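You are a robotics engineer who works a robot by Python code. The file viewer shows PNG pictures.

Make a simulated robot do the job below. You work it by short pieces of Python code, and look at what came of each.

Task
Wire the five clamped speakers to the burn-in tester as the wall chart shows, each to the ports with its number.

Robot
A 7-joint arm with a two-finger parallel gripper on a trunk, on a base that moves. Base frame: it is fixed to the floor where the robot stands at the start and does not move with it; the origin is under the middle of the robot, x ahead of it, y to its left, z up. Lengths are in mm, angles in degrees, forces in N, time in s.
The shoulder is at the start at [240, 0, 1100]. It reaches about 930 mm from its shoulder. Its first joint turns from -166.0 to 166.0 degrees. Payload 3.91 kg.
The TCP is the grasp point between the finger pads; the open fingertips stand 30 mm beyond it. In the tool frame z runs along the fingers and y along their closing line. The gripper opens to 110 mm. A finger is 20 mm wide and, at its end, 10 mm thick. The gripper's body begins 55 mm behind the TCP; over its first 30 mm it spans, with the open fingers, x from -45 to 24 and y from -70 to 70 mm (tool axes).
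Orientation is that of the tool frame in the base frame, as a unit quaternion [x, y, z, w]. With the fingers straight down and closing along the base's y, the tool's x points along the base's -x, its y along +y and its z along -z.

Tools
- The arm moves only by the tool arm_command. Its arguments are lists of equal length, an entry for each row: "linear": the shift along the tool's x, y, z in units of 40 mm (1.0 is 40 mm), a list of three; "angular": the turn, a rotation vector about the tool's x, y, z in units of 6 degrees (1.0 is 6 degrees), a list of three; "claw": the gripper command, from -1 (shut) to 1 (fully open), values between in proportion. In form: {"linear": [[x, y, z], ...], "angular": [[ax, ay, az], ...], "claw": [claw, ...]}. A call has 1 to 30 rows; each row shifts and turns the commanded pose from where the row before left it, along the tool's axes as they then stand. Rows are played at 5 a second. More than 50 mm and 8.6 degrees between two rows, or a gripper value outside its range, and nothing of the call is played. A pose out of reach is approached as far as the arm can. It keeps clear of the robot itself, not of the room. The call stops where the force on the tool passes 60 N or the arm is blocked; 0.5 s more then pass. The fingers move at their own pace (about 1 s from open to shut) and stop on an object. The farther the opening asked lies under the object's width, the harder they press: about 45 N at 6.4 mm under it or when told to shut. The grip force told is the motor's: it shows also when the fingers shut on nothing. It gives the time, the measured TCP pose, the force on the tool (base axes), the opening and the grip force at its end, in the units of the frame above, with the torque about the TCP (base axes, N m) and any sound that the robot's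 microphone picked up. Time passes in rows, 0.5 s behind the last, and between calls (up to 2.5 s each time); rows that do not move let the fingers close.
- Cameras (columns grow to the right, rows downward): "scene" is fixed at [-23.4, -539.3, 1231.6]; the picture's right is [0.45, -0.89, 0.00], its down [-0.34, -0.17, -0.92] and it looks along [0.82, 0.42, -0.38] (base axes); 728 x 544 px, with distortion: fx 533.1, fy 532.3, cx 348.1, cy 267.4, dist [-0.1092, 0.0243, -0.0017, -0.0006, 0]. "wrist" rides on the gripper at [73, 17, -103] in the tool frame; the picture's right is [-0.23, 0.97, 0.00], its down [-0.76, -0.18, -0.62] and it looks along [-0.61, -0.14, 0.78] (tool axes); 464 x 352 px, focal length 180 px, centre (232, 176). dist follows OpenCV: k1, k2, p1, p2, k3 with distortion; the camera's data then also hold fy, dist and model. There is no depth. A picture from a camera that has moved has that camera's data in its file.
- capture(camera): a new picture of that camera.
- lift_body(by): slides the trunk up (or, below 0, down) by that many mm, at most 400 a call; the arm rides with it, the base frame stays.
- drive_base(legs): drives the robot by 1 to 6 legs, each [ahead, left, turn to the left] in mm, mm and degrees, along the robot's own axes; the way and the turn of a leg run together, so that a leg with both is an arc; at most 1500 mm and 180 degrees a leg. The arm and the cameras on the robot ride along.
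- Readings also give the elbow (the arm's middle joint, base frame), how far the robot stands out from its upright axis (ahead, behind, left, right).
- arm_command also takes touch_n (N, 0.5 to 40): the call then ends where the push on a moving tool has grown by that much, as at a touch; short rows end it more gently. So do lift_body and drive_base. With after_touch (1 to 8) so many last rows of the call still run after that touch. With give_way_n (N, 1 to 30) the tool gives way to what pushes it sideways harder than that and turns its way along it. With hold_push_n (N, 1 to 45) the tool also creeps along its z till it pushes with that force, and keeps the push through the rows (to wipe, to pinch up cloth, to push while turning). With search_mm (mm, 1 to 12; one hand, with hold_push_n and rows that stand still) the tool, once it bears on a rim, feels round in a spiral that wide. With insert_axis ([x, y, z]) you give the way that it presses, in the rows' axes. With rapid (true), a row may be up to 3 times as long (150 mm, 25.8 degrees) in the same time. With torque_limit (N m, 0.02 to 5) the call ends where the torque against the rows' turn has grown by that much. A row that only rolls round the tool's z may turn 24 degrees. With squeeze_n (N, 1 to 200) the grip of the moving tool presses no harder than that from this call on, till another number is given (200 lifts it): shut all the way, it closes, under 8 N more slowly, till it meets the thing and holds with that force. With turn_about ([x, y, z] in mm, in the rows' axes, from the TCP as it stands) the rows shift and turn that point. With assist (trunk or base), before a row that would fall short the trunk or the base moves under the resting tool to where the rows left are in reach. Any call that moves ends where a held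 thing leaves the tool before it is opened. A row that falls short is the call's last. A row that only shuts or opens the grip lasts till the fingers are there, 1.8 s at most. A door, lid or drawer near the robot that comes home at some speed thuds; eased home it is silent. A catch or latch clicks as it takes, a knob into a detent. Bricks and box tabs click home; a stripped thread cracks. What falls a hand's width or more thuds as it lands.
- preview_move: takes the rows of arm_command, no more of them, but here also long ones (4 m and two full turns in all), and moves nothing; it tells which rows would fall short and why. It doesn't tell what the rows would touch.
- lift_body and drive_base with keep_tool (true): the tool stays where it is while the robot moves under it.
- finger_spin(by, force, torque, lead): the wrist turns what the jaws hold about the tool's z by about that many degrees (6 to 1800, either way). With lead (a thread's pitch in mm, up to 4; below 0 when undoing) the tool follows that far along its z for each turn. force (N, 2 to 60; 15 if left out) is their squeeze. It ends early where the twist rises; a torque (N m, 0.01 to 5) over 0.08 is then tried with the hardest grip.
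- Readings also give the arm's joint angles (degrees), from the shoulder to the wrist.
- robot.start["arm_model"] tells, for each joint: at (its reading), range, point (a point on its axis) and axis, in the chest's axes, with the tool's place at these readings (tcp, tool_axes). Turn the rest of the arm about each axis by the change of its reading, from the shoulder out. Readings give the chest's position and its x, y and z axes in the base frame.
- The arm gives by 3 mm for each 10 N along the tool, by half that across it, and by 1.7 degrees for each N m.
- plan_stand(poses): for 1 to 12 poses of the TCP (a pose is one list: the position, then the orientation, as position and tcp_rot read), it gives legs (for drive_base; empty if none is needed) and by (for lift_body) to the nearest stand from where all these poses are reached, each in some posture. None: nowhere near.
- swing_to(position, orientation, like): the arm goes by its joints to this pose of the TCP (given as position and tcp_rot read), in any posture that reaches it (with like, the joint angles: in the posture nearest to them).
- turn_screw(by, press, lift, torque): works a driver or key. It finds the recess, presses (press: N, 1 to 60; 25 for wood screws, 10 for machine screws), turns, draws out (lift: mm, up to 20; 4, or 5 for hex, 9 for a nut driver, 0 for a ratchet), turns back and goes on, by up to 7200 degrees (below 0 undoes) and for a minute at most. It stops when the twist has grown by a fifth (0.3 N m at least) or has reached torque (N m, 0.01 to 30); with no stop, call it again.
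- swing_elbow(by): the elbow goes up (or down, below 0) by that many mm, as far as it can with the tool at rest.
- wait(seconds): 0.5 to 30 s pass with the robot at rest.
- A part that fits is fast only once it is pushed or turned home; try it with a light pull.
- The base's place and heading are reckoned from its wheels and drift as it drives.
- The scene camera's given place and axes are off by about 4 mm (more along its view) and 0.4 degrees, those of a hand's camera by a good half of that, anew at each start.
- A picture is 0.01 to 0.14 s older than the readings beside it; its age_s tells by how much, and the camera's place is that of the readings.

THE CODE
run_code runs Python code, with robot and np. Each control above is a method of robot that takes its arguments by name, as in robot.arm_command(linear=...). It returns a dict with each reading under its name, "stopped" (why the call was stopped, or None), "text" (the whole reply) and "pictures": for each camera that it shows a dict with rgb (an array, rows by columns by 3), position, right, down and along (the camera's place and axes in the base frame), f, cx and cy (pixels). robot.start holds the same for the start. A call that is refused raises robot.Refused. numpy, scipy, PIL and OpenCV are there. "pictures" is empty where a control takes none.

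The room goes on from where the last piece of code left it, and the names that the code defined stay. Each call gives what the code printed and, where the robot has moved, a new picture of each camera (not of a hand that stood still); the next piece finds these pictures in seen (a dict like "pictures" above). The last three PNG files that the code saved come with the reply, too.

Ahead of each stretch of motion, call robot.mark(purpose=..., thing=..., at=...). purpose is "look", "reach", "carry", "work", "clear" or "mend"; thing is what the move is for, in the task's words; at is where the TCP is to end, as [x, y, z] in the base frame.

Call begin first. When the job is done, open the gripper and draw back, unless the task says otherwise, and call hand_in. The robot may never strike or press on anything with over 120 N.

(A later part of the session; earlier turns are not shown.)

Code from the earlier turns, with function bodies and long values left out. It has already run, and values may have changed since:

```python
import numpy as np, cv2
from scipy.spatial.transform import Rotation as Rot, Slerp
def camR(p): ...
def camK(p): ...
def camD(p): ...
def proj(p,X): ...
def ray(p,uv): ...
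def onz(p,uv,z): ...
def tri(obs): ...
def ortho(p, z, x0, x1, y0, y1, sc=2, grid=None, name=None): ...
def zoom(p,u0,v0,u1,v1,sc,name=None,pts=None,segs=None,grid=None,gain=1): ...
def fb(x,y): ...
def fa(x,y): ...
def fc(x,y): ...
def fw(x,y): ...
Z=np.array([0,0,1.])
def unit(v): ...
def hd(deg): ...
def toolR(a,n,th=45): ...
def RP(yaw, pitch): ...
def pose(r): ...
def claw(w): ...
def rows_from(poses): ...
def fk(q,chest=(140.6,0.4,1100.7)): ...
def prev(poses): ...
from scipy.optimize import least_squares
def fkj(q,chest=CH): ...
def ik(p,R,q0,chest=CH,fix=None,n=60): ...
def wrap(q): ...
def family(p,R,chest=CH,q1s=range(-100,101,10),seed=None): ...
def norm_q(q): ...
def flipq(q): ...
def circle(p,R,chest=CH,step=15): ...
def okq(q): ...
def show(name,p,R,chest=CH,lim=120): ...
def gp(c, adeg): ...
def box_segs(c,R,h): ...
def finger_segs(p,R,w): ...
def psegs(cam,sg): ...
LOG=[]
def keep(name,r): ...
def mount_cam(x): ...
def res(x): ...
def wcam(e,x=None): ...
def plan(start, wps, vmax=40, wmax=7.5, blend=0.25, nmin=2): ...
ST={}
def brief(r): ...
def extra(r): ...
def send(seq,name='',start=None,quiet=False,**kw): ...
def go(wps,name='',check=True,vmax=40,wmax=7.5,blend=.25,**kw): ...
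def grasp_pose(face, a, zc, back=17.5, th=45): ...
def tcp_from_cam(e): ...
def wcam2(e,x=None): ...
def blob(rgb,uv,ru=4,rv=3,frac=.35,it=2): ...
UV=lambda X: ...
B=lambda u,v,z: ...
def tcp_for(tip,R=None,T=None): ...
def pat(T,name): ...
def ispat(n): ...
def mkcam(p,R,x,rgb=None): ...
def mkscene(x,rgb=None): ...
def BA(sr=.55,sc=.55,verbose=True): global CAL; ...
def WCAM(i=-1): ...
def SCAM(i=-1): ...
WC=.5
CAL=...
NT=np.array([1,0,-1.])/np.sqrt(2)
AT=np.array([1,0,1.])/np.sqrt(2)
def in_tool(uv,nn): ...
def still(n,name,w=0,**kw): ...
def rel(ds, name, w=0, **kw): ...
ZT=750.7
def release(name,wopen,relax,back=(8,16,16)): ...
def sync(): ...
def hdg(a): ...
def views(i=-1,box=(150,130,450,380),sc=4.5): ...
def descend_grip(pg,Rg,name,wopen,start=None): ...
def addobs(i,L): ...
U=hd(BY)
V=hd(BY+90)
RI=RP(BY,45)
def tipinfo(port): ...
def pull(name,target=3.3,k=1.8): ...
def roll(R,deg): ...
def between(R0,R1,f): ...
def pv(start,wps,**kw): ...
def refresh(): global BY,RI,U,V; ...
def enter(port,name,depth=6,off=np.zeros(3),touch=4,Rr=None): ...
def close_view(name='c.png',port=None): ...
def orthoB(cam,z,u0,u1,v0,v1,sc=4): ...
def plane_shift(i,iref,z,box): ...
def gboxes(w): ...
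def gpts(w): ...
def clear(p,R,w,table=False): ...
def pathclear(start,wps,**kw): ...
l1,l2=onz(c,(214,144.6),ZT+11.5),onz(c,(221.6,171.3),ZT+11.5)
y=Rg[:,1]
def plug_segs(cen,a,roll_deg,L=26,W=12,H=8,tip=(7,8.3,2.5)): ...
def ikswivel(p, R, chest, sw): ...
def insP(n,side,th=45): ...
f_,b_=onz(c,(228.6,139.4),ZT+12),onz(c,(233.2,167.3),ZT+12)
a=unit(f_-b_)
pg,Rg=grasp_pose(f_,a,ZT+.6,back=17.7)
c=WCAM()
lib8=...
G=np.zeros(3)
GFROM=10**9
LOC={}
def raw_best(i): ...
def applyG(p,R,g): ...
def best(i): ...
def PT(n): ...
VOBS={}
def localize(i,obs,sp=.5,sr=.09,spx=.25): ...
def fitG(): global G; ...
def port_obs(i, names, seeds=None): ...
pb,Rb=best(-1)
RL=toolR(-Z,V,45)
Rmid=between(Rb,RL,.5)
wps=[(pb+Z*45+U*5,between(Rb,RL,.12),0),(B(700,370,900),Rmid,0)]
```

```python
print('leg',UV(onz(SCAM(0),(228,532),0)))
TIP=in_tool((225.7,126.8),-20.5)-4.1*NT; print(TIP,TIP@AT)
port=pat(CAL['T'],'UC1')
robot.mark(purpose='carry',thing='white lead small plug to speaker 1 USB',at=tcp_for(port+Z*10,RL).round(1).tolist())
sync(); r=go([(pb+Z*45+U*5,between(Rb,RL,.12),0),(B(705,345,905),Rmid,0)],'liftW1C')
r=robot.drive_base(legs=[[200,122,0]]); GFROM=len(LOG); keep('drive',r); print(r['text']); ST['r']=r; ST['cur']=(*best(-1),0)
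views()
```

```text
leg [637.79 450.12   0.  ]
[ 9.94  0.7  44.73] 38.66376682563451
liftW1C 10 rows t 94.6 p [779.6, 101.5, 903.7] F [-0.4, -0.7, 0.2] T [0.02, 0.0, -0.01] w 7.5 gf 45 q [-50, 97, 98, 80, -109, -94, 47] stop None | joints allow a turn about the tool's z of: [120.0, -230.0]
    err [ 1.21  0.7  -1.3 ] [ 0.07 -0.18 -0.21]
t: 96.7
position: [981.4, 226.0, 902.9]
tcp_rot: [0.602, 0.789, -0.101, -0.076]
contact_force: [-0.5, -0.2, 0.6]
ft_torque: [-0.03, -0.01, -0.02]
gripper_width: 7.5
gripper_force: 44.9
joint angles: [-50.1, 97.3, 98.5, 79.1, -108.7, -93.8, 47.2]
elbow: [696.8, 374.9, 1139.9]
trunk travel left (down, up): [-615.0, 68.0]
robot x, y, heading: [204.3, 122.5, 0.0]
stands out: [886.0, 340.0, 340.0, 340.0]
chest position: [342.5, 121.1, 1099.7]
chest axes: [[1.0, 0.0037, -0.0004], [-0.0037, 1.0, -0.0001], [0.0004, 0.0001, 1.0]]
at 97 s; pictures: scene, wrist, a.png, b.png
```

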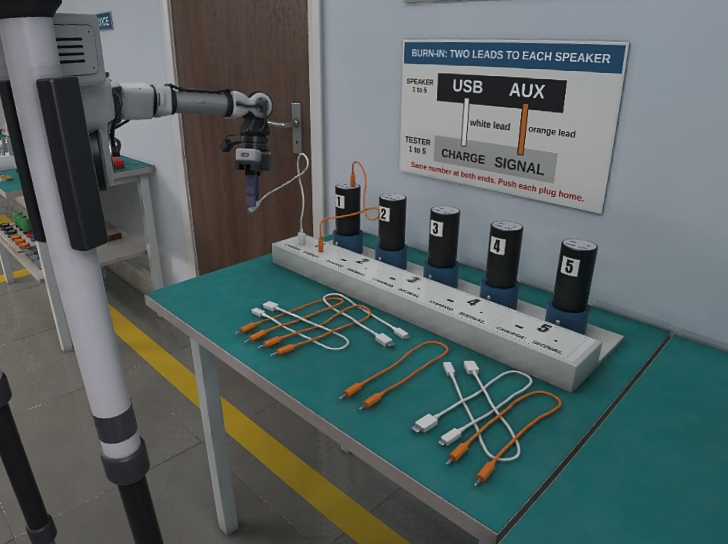

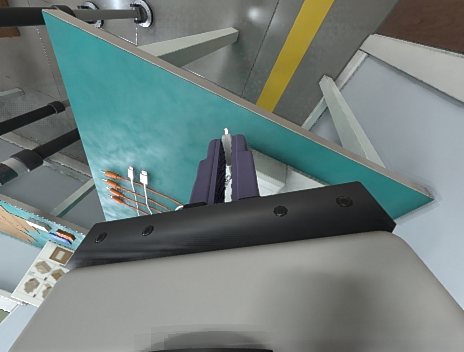

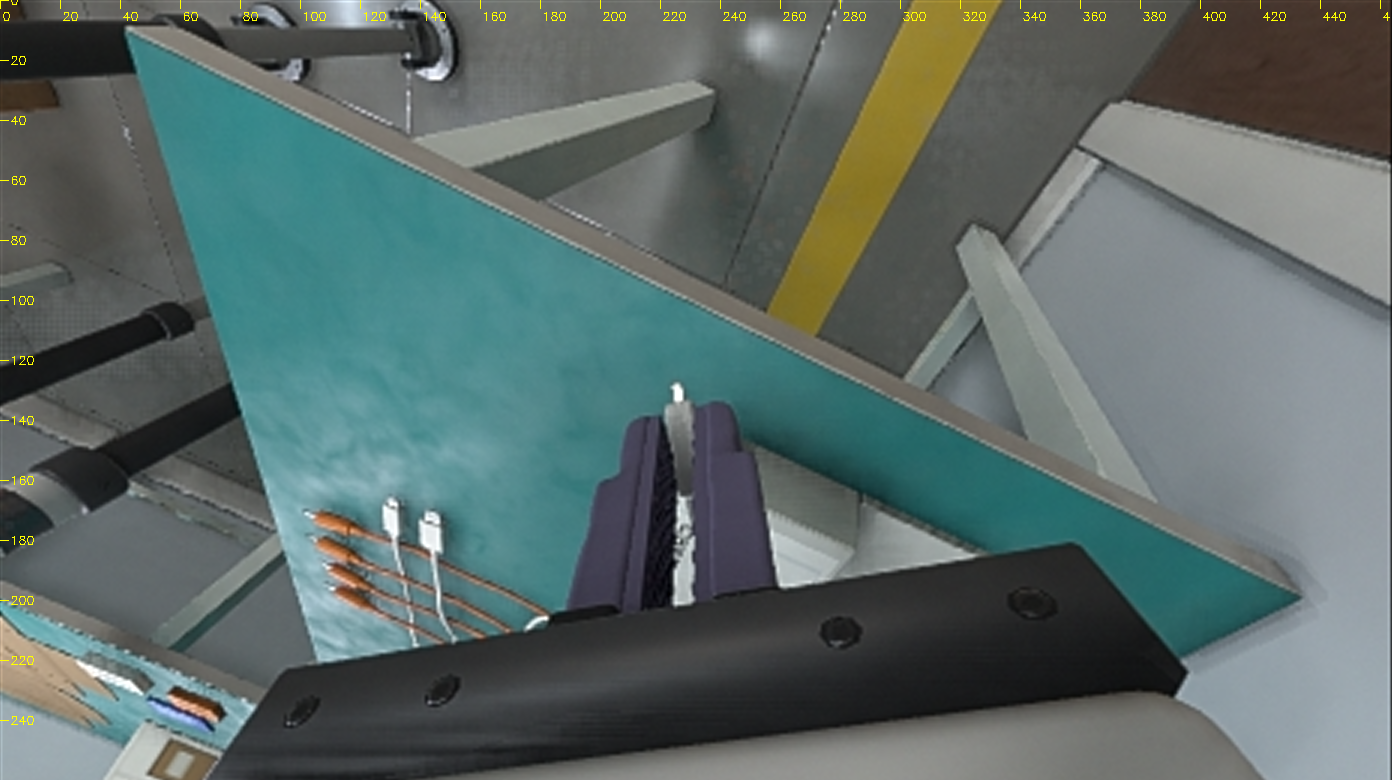

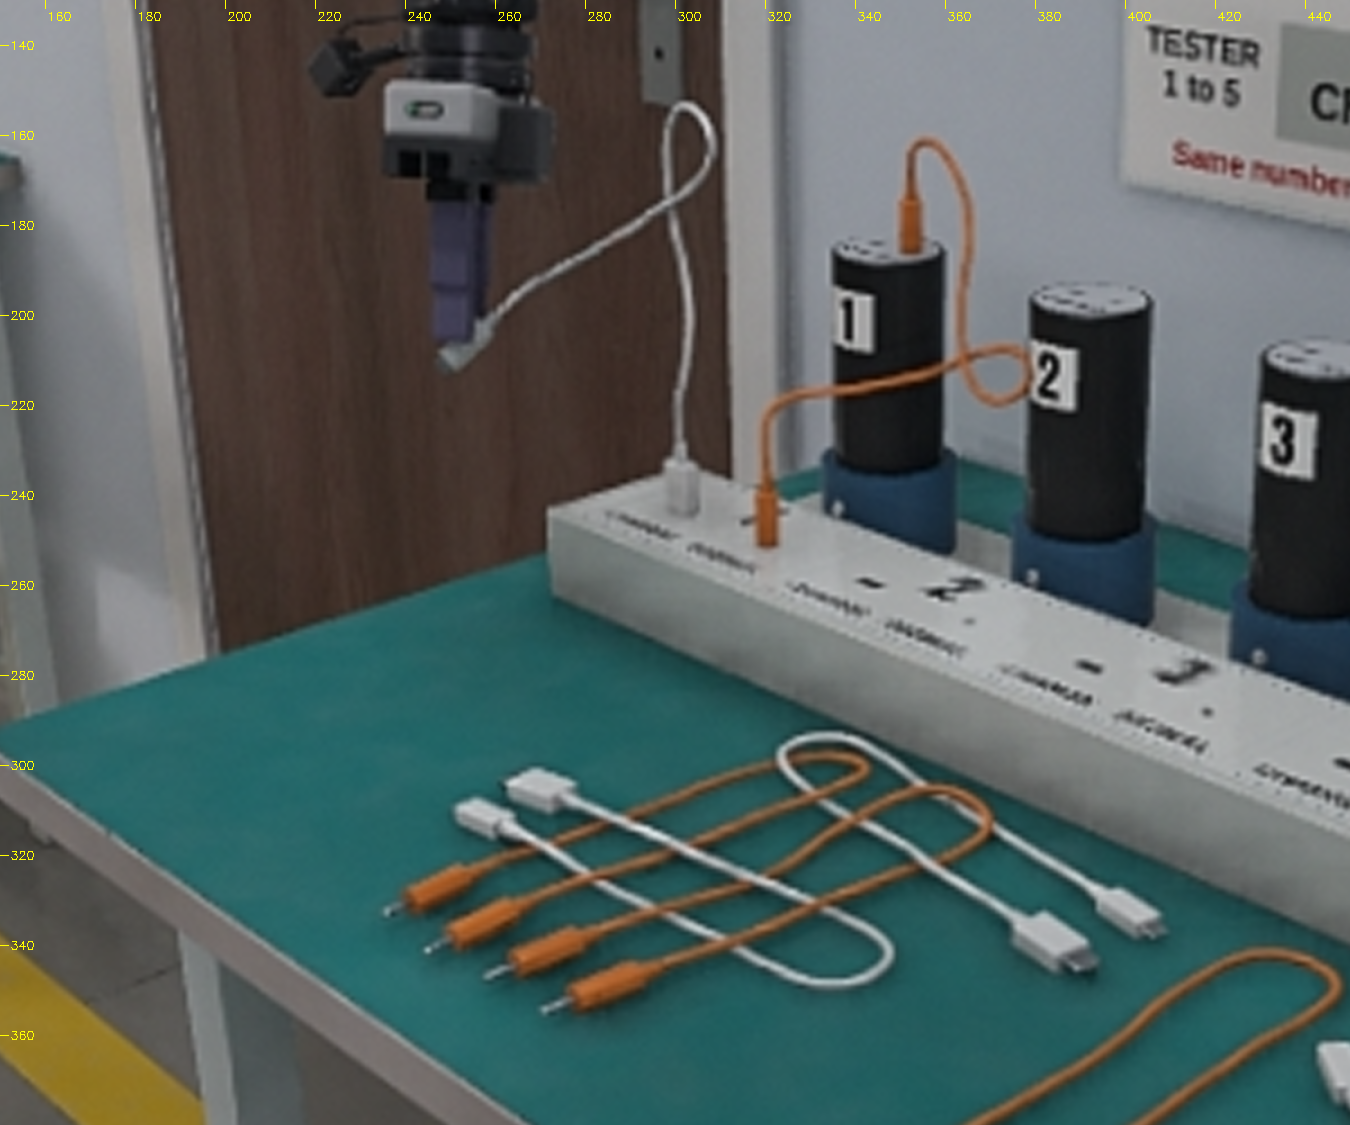

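```python
c=WCAM(); print([(n,proj(c,CAL['pts'][n])) for n in('o2a','o2b','o3a','o3b')],proj(c,B(550,499,ZT)))
sync(); p,R,w=ST['cur']
wps=[(tcp_for(port+Z*35+V*85-U*55,between(R,RL,.65)),between(R,RL,.65),0),(tcp_for(port+Z*17+V*6,RL),RL,0)]
print(pathclear(ST['cur'],wps))
r=go(wps,'aboveUC1',vmax=32)
def tipinfo(port,Rr=None):
    pb,Rb=best(-1); d=UV(pb+Rb@TIP-port); print('   tip-port',d,'rot',np.degrees(Rot.from_matrix(Rb@(RI if Rr is None else Rr).T).as_rotvec())); return d
tipinfo(port,RL); views(box=(200,70,500,320)); close_view(port=port)
```

```text
[('o2a', array([ 99.92, 171.32])), ('o2b', array([101.08, 179.1 ])), ('o3a', array([104.83, 187.35])), ('o3b', array([106.74, 194.77]))] [40.79 15.91]
(10, 9, (24.1, 'AX1', np.str_('tipR')))
aboveUC1 11 rows t 99.7 p [1091.4, 52.7, 980.6] F [0.0, 0.0, 0.4] T [0.03, -0.03, 0.0] w 7.5 gf 45 q [-25, 88, 79, 41, -126, -97, 88] stop None | joints allow a turn about the tool's z of: [80.0, -270.0]
    err [-0.04 -1.54  0.14] [0.12 0.13 0.14]
   tip-port [ 1.01  4.63 17.09] rot [0.18 0.24 0.16]
at 100 s; pictures: scene, wrist, a.png, b.png, c.png
```

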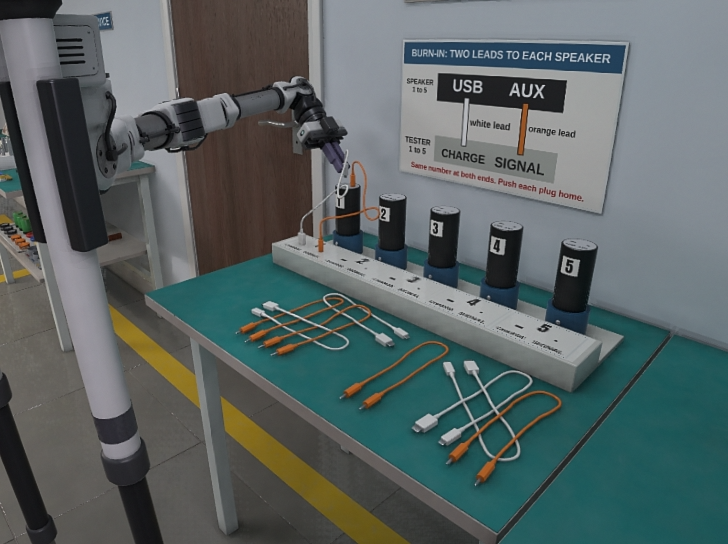

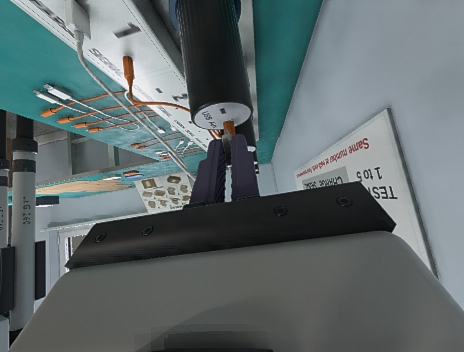

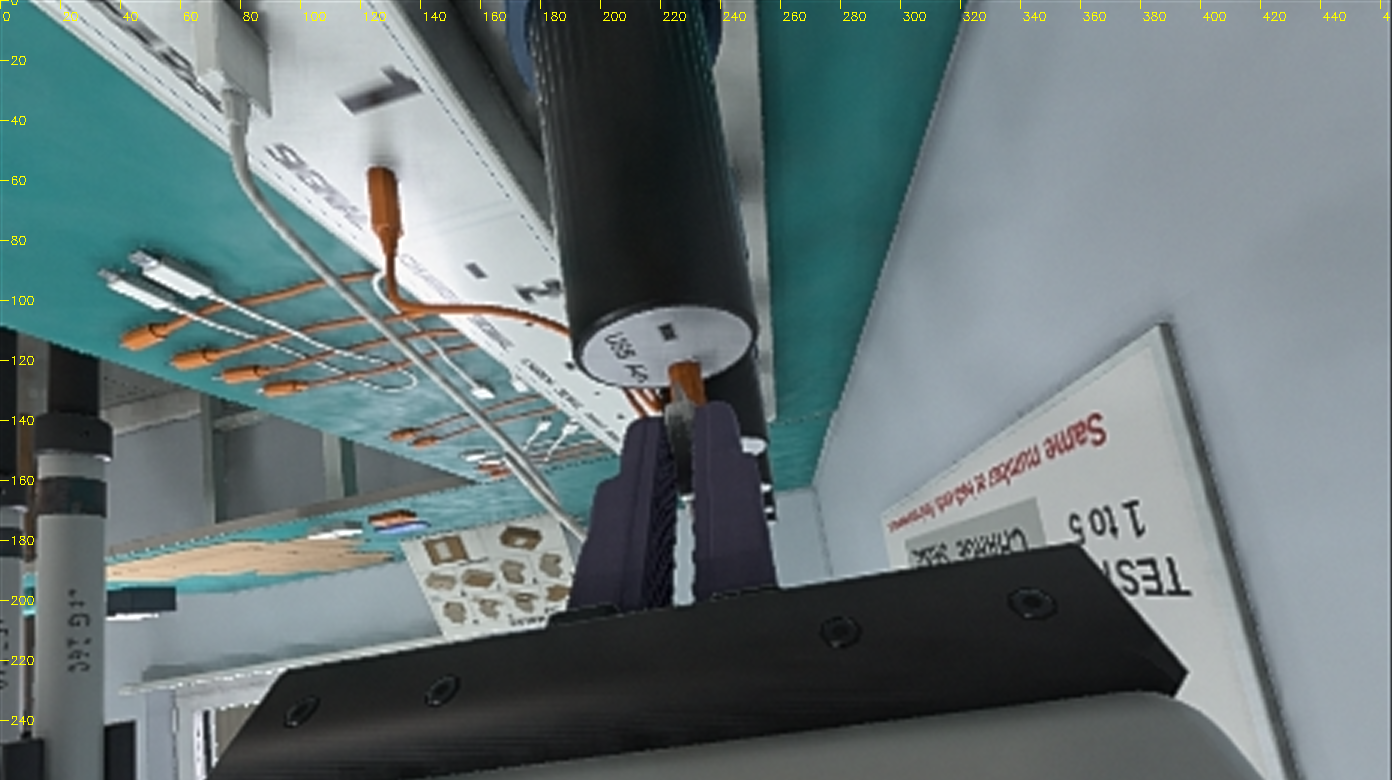

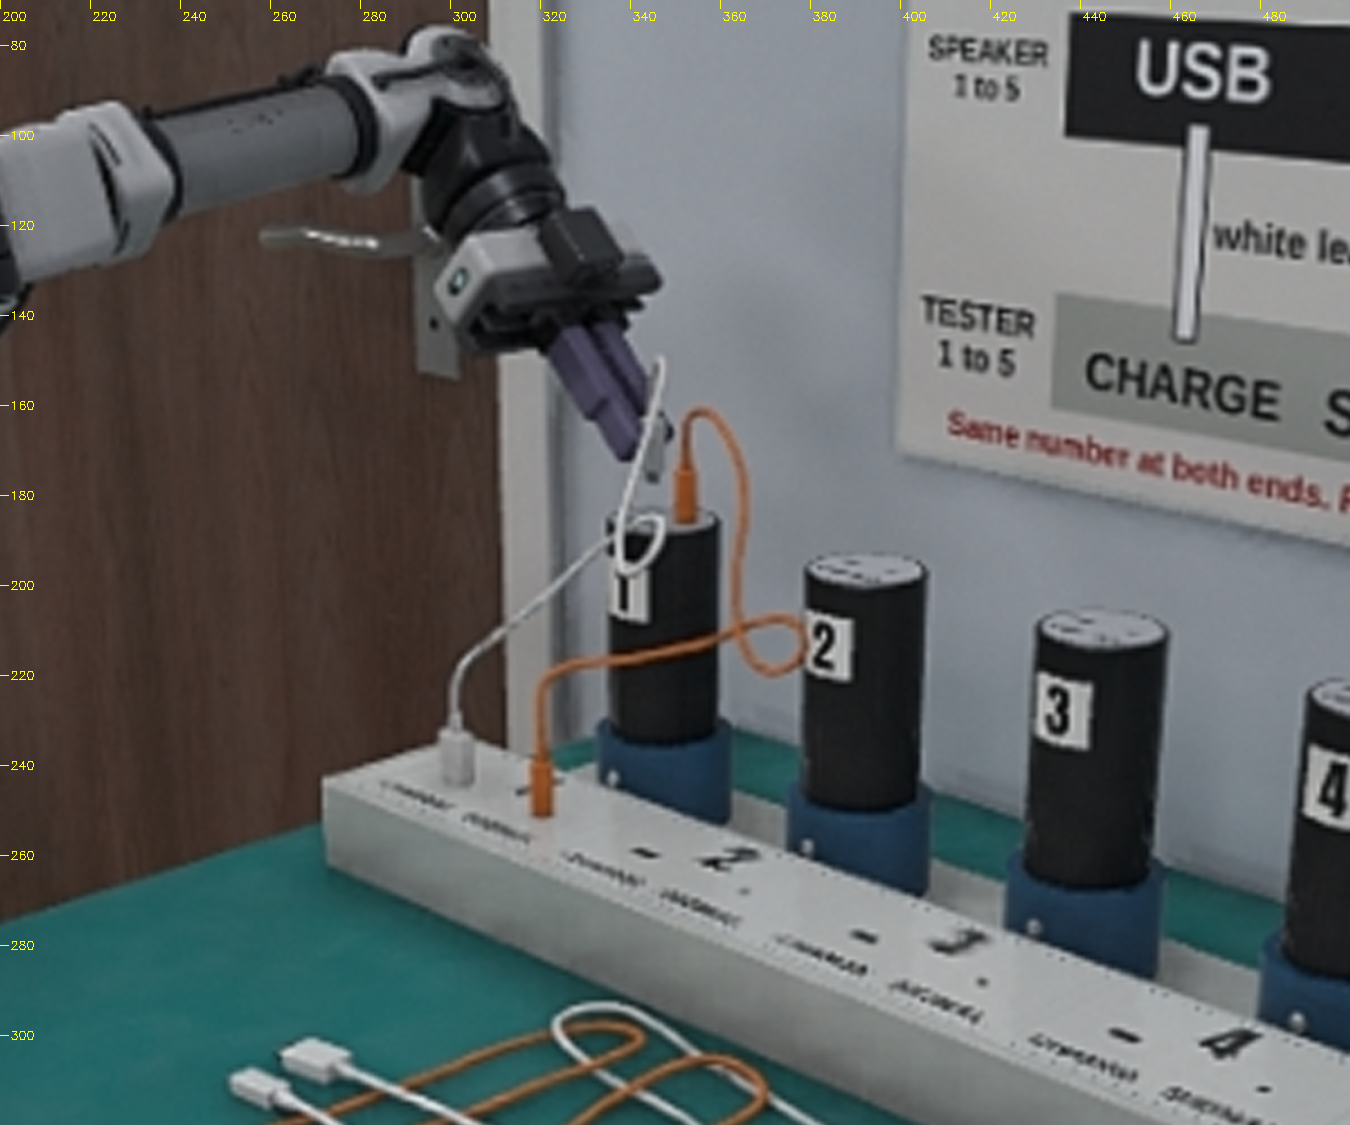

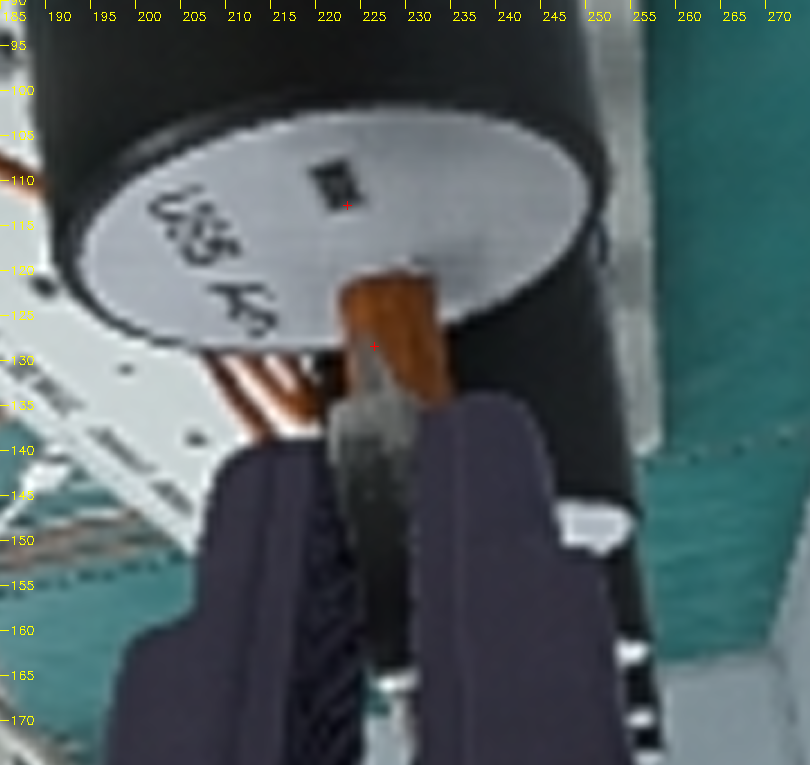

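```python
i=len(LOG)-1; g=LOG[i]['w']['rgb']
ob=[('UC1',blob(g,(222.3,110.6),5,5)),('CH2',blob(g,(158.5,90),6,5)),('SG2',blob(g,(176,108),2,1)),('CH3',blob(g,(189.8,121.8),2,2)),('SG3',blob(g,(199,131),2,2)),('CH4',blob(g,(206.8,138.8),3,2))]
print(ob); VOBS[i]=ob
fitG(); localize(i,ob); tipinfo(port,RL)
c=WCAM(); pb,Rb=best(-1)
ring=[proj(c,port+U*-4+V*(-13.5)+28*(U*np.cos(t)+V*np.sin(t))) for t in np.linspace(0,6.28,24)]
zoom(c,150,80,260,145,13,'a.png',grid=5,pts=[proj(c,PT(n)) for n,_ in ob]+[proj(c,PT('AX1')+V*5.5)]+ring)
cs_=SCAM(); zoom(cs_,330,155,365,195,24,'b.png',grid=5,segs=psegs(cs_,box_segs(pb+Rb@(TIP-AT*19.7),np.array([U,V,Z]).T,np.array([4,6,13]))+box_segs(pb+Rb@(TIP-AT*3.3),np.array([U,V,Z]).T,np.array([1.2,4.1,3.3]))+box_segs(PT('AX1')+Z*14,np.array([U,V,Z]).T,np.array([4,4,14]))),gain=1.3);
```

```text
[('UC1', array([222.41, 110.42])), ('CH2', array([158.69,  90.26])), ('SG2', array([177.31, 107.53])), ('CH3', array([192.12, 120.43])), ('SG3', array([199., 131.])), ('CH4', array([209.05, 140.16]))]
   G [-5.35 -2.13 -1.09] sd [0.98 1.   0.17] cost 29.1 1 views
   loc [-0.02 -0.08 -0.51] [ 0.02 -0.   -0.01] UC1(-0.1,-0.2) CH2(0.6,-0.0) SG2(-0.0,0.4) CH3(-0.8,1.3) SG3(1.4,-0.3) CH4(-0.7,-1.8)
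   tip-port [ 0.95 -1.45 16.57] rot [ 0.21  0.24 -0.94]
at 100 s; pictures: a.png, b.png
```

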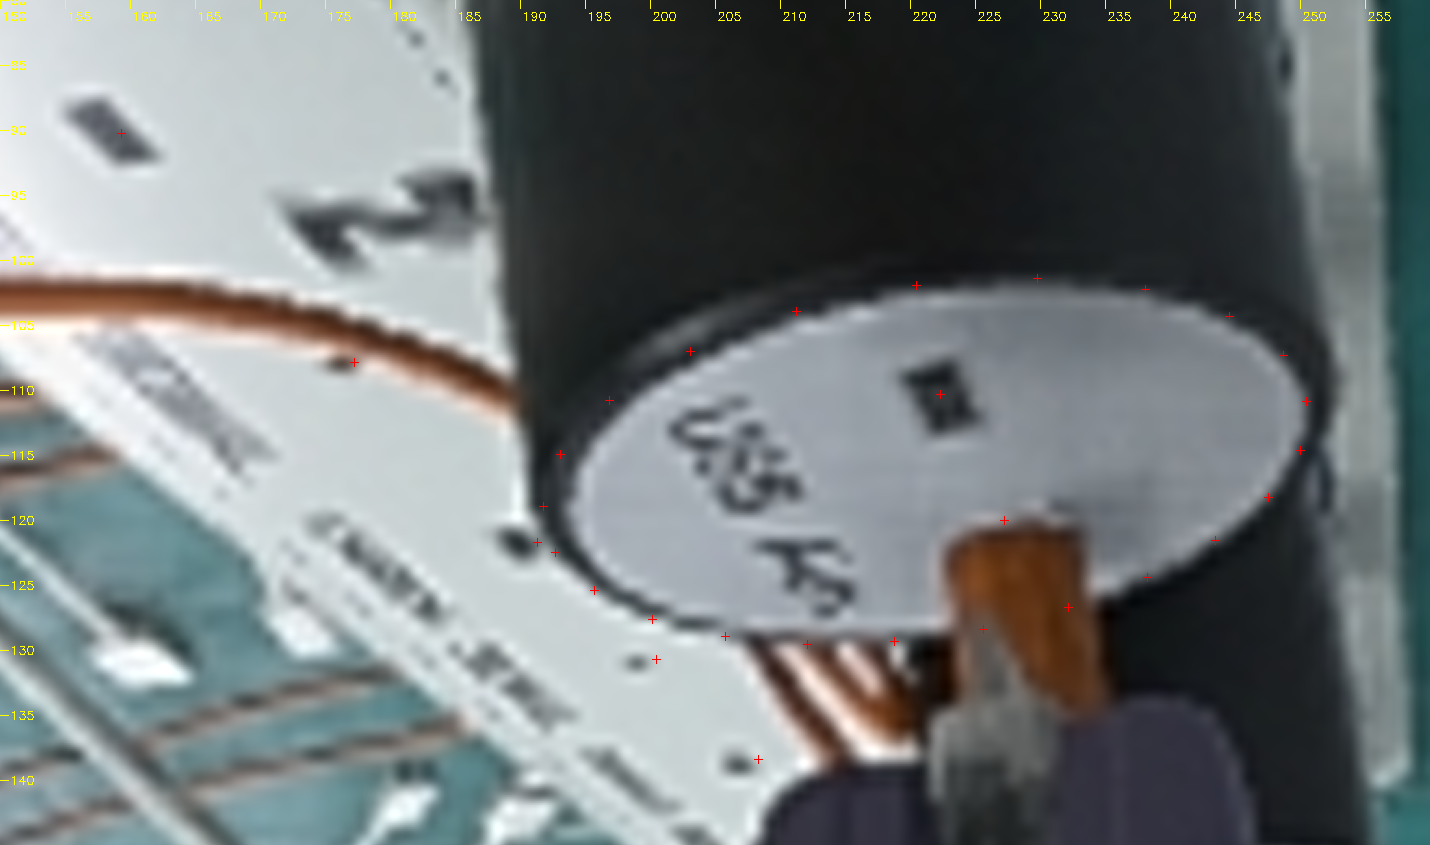

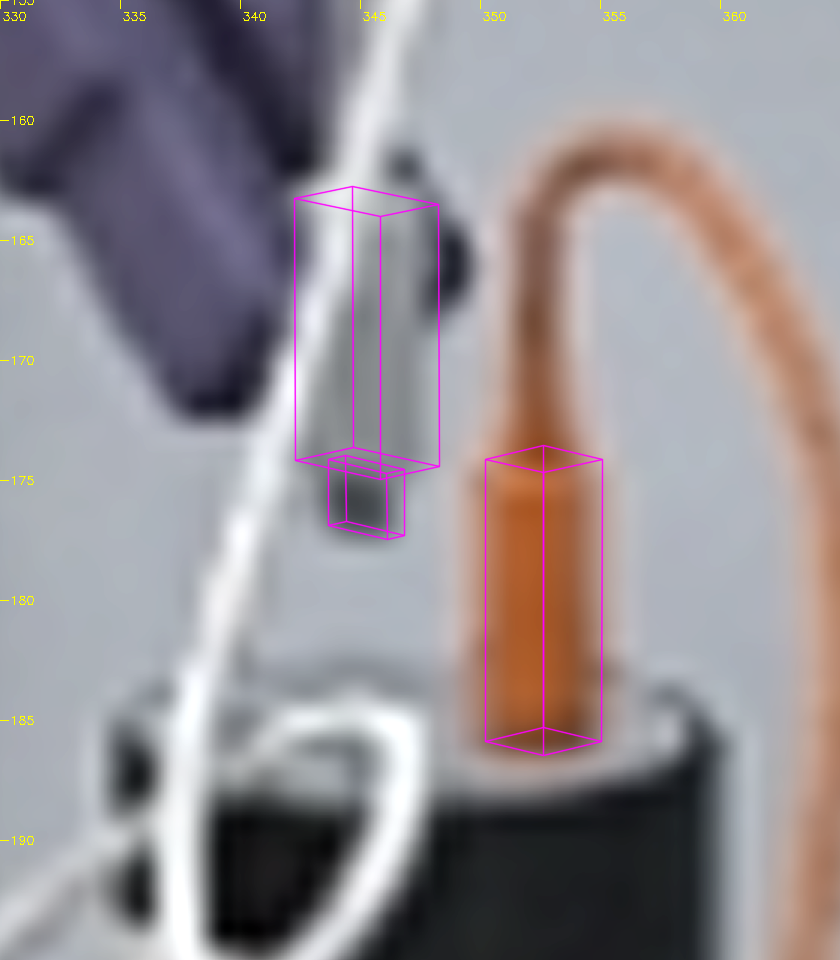

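```python
ob=[('UC1',np.array([222.4,110.5])),('CH2',np.array([158.6,90.2])),('SG2',np.array([176.1,108])),('CH3',np.array([189.8,121.8])),('SG3',np.array([199,131.])),('CH4',np.array([206.8,138.8]))]
VOBS[i]=ob; fitG(); localize(i,ob); tipinfo(port,RL)
c=WCAM(); pb,Rb=best(-1); print(proj(cs_,pb+Rb@TIP))
def enter(port,name,depth=6,off=np.zeros(3),touch=4,Rr=None,stop=None):
    pb,Rb=best(-1); h=(pb+Rb@TIP-port)[2]; Rr=RI if Rr is None else Rr
    dzs=[d for d in (14,10,7,4.5,3,1.8,.6) if d<h-2]+list(np.arange(-.6,-depth-.1,-1.35))
    if stop is not None: dzs=[d for d in dzs if d>=stop]
    r=send([(tcp_for(port+off+Z*dz,Rr),Rr,0) for dz in dzs],name,start=(pb,Rb,0),touch_n=touch); return tipinfo(port,Rr)
```

```text
G [-2.45 -3.07 -0.37] sd [0.82 0.9  0.13] cost 1.0 1 views
   loc [0.01 0.   0.1 ] [ 0.06 -0.02  0.  ] UC1(0.0,0.0) CH2(-0.2,0.1) SG2(0.0,0.0) CH3(0.2,0.1) SG3(-0.0,-0.1) CH4(-0.0,-0.2)
   tip-port [ 1.15  0.22 17.16] rot [ 0.24  0.22 -0.21]
[344.81 176.71]
at 100 s; pictures: none, as the robot has not moved
```

```python
robot.mark(purpose='work',thing='push small USB plug home in speaker 1 USB',at=tcp_for(port-Z*7,RL).round(1).tolist())
d=enter(port,'insUC1',depth=5,Rr=RL); close_view(port=port)
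```

```text
insUC1 11 rows t 101.8 p [1091.2, 54.7, 965.3] F [0.7, 0.1, -0.6] T [0.01, -0.05, 0.02] w 7.5 gf 45 q [-26, 87, 78, 42, -125, -96, 89] stop stopped in row 8: the force on the tool changed by as much as was asked; the commanded pose now lies on the row's line, as far along as the tool got | joints allow a turn about the tool's z of: [80.0, -270.0] | stopped in row 8: the force on the tool changed by as much as was asked; the commanded pose now lies on the row's line, as far along as the tool got
    err [1.69 6.14 6.49] [-0.26 -0.14  0.19]
   tip-port [0.2  1.37 2.18] rot [-0.29 -0.03 -0.15]
at 102 s; pictures: scene, wrist, c.png
```

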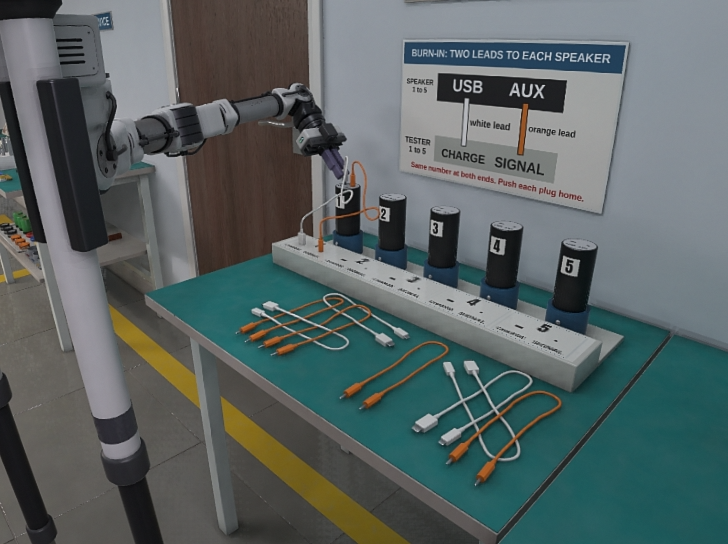

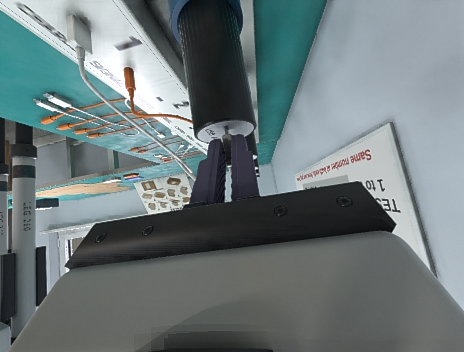

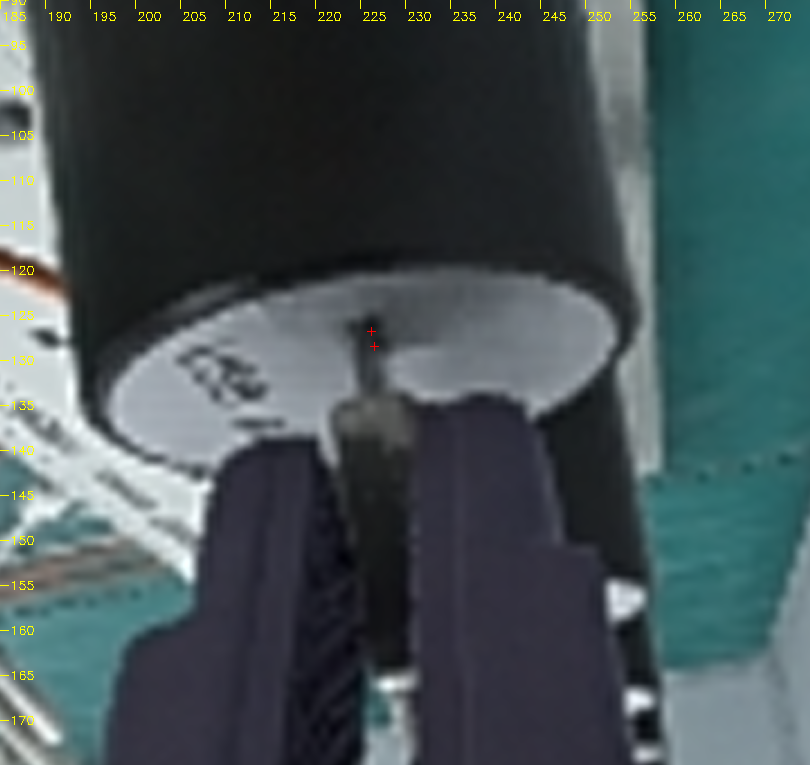

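```python
lib9=r'''
from scipy.ndimage import map_coordinates
def spk(k): return (PT('UC%d'%k)+PT('AX%d'%k))/2
def disc_edges(c,cen,rad,n=72,minc=45):
    g=c['rgb'].astype(float).mean(2); out=[]
    for t in np.linspace(0,2*np.pi,n,endpoint=False):
        e=U*np.cos(t)+V*np.sin(t); e2=U*np.cos(t+.02)+V*np.sin(t+.02); q=proj(c,cen+e*rad); tg=unit(proj(c,cen+e2*rad)-q); nr=np.array([tg[1],-tg[0]])
        if nr@(q-proj(c,cen))<0: nr=-nr
        s=np.arange(-4,4.01,.25); P=q+s[:,None]*nr
        if P.min()<1 or P[:,0].max()>462 or P[:,1].max()>350: continue
        f=map_coordinates(g,[P[:,1],P[:,0]],order=1); d=f[:-4]-f[4:]; k=d.argmax()
        if k<5 or k>len(d)-6: continue
        hi,lo=f[k-3:k].mean(),f[k+5:k+8].mean()
        if hi-lo<minc or lo>.45*hi or f[max(0,k-7):k].min()<.8*hi: continue
        m=(hi+lo)/2; seg=f[k-1:k+6]; j=np.where((seg[:-1]>=m)&(seg[1:]<m))[0]
        if len(j)==0: continue
        j=j[0]; out.append(q+nr*(s[k-1+j]+.25*(seg[j]-m)/(seg[j]-seg[j+1])))
    return np.array(out)
def disc_res(c,cen,rad,E):
    Rc=camR(c); d=np.c_[(E[:,0]-c['cx'])/c['f'],(E[:,1]-c['cy'])/c['f'],np.ones(len(E))]@Rc.T
    X=c['position']+d*((cen[2]-c['position'][2])/d[:,2])[:,None]; e=X-cen; e/=np.linalg.norm(e,axis=1)[:,None]
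    q=proj(c,cen+e*rad); tg=proj(c,cen+e*rad+np.cross(Z,e)*.3)-q; tg/=np.linalg.norm(tg,axis=1)[:,None]
    return tg[:,1]*(E-q)[:,0]-tg[:,0]*(E-q)[:,1]
'''
open('lib9.py','w').write(lib9); exec(lib9)
for i_,k in((15,1),(15,2),(17,1),(len(LOG)-2,1)):
    c=WCAM(i_); E=disc_edges(c,spk(k)-U*3,27.3)
    o=least_squares(lambda x:disc_res(c,spk(k)+U*x[0]+V*x[1],x[2],E),[-3,0,27],loss='soft_l1',f_scale=.3); print(i_,k,len(E),o.x,np.abs(o.fun).mean())
c=WCAM(); zoom(c,185,110,265,150,18,'a.png',grid=5,gain=1.5);
```

```text
15 1 44 [-3.11 -0.11 26.94] 0.14095797766750176
15 2 33 [-3.14  0.1  27.1 ] 0.10160558955828358
17 1 40 [-3.54  0.18 27.01] 0.10938746790973855
47 1 50 [-2.98  0.15 27.18] 0.15193062319239012
at 102 s; pictures: a.png
```

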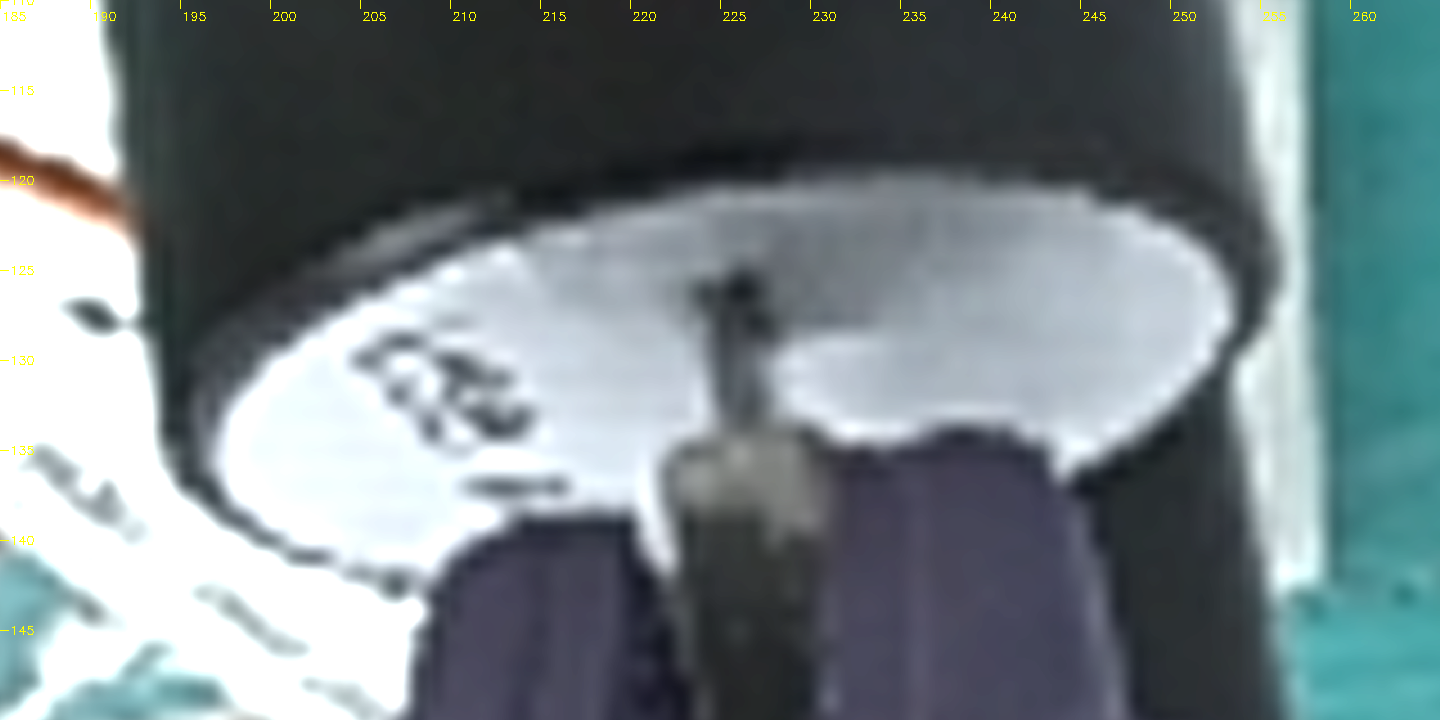

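```python
lib10=r'''
def localize(i,obs,discs=(),sp=.55,sr=.09,spx=.25):
    i=i%len(LOG); LOC.pop(i,None); p,R=best(i); P=np.array([PT(n) for n,_ in obs]).reshape(-1,3); uv=np.array([q for _,q in obs]).reshape(-1,2)
    if len(obs): VOBS[i]=obs
    mk=lambda d:(p+d[:3],Rot.from_rotvec(np.radians(d[3:])).as_matrix()@R)
    x=np.zeros(6)
    for it in range(2 if discs else 1):
        c=mkcam(*mk(x),CAL['mx'],LOG[i]['w']['rgb']); Es={k:disc_edges(c,spk(k)-U*3.1,27.05) for k in discs}
        def f(d):
            c=mkcam(*mk(d),CAL['mx']); out=[d[:3]/sp,d[3:]/sr]
            if len(obs): out.append(((proj(c,P)-uv)/spx).ravel())
            out+=[disc_res(c,spk(k)-U*3.1,27.05,E)/.45 for k,E in Es.items() if len(E)]
            return np.concatenate(out)
        o=least_squares(f,x,loss='soft_l1',f_scale=1.5); x=o.x
    LOC[i]=mk(x)
    print('   loc',UV(x[:3]),x[3:],' '.join('%s(%.1f,%.1f)'%(n,*q) for (n,_),q in zip(obs,o.fun[6:6+2*len(obs)].reshape(-1,2)*spx)),{k:len(E) for k,E in Es.items()},'cost %.1f'%o.cost)
'''
open('lib10.py','w').write(lib10); exec(lib10)
g=LOG[-1]['w']['rgb']
localize(-1,[('CH3',np.array([190,127.5])),('CH2',blob(g,(160,96),6,5))],discs=(1,)); tipinfo(port,RL)
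c=WCAM(); print(proj(c,PT('CH2')),blob(g,(160,96),6,5))
pb,Rb=best(-1); Bx=np.array([U,V,Z]).T
zoom(c,210,115,245,145,30,'a.png',grid=5,gain=1.5,segs=psegs(c,box_segs(port,Bx,np.array([2,4.95,0]))+box_segs(pb+Rb@(TIP-AT*3.3),Bx,np.array([1.25,4.1,3.3]))))
cs_=SCAM(); zoom(cs_,330,160,365,195,24,'b.png',grid=5,segs=psegs(cs_,box_segs(pb+Rb@(TIP-AT*19.7),Bx,np.array([4,6,13]))+box_segs(pb+Rb@(TIP-AT*3.3),Bx,np.array([1.2,4.1,3.3]))),gain=1.3);
```

```text
loc [ 0.34 -0.17 -0.13] [ 0.07 -0.04  0.03] CH3(0.4,-0.1) CH2(-0.3,-0.1) {1: 38} cost 5.2
   tip-port [0.56 1.25 2.01] rot [-0.22 -0.06 -0.12]
[159.07  98.56] [159.33  98.65]
at 102 s; pictures: a.png, b.png
```

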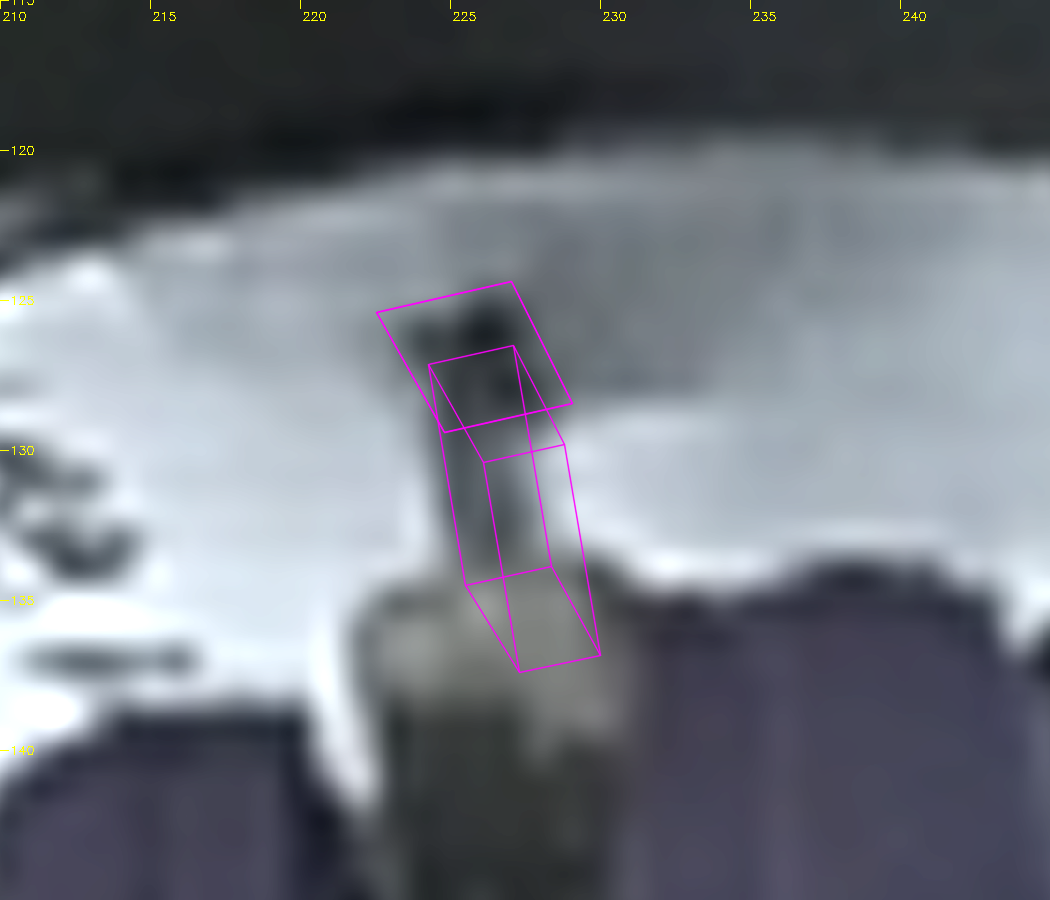

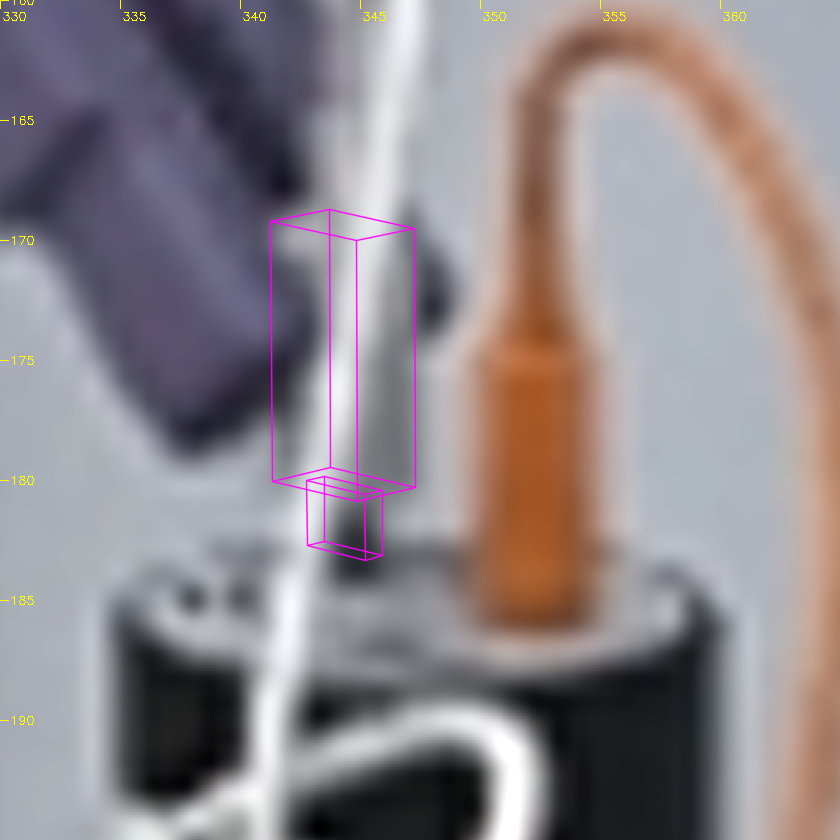

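```python
r=still(3,'pushUC1',hold_push_n=16,insert_axis=AT.tolist(),search_mm=2.5); localize(-1,[],discs=(1,)); tipinfo(port,RL); close_view(port=port)
zoom(SCAM(),325,155,375,200,20,'b.png',grid=5,gain=1.3);
```

```text
pushUC1 t 110.7 p [1089.2, 56.0, 956.4] F [-2.8, 1.1, 0.8] T [0.07, 0.08, -0.08] w 7.5 gf 45 q [-28, 83, 75, 45, -122, -94, 89] stop stopped in row 3: it sank and bears again, or is held from two sides; the commanded pose is now the measured one | mean force: [2.02, 1.74, 7.74] | joints allow a turn about the tool's z of: [80.0, -270.0] | the tool went since the first touch: [-0.6, 2.5, -6.6] | heard: snap | stopped in row 3: it sank and bears again, or is held from two sides; the commanded pose is now the measured one
   loc [ 0.61  0.07 -0.35] [0.03 0.   0.01]  {1: 23} cost 2.7
   tip-port [ 0.48  0.89 -5.62] rot [-3.39 -1.    0.92]
at 111 s; pictures: scene, wrist, c.png, b.png
```

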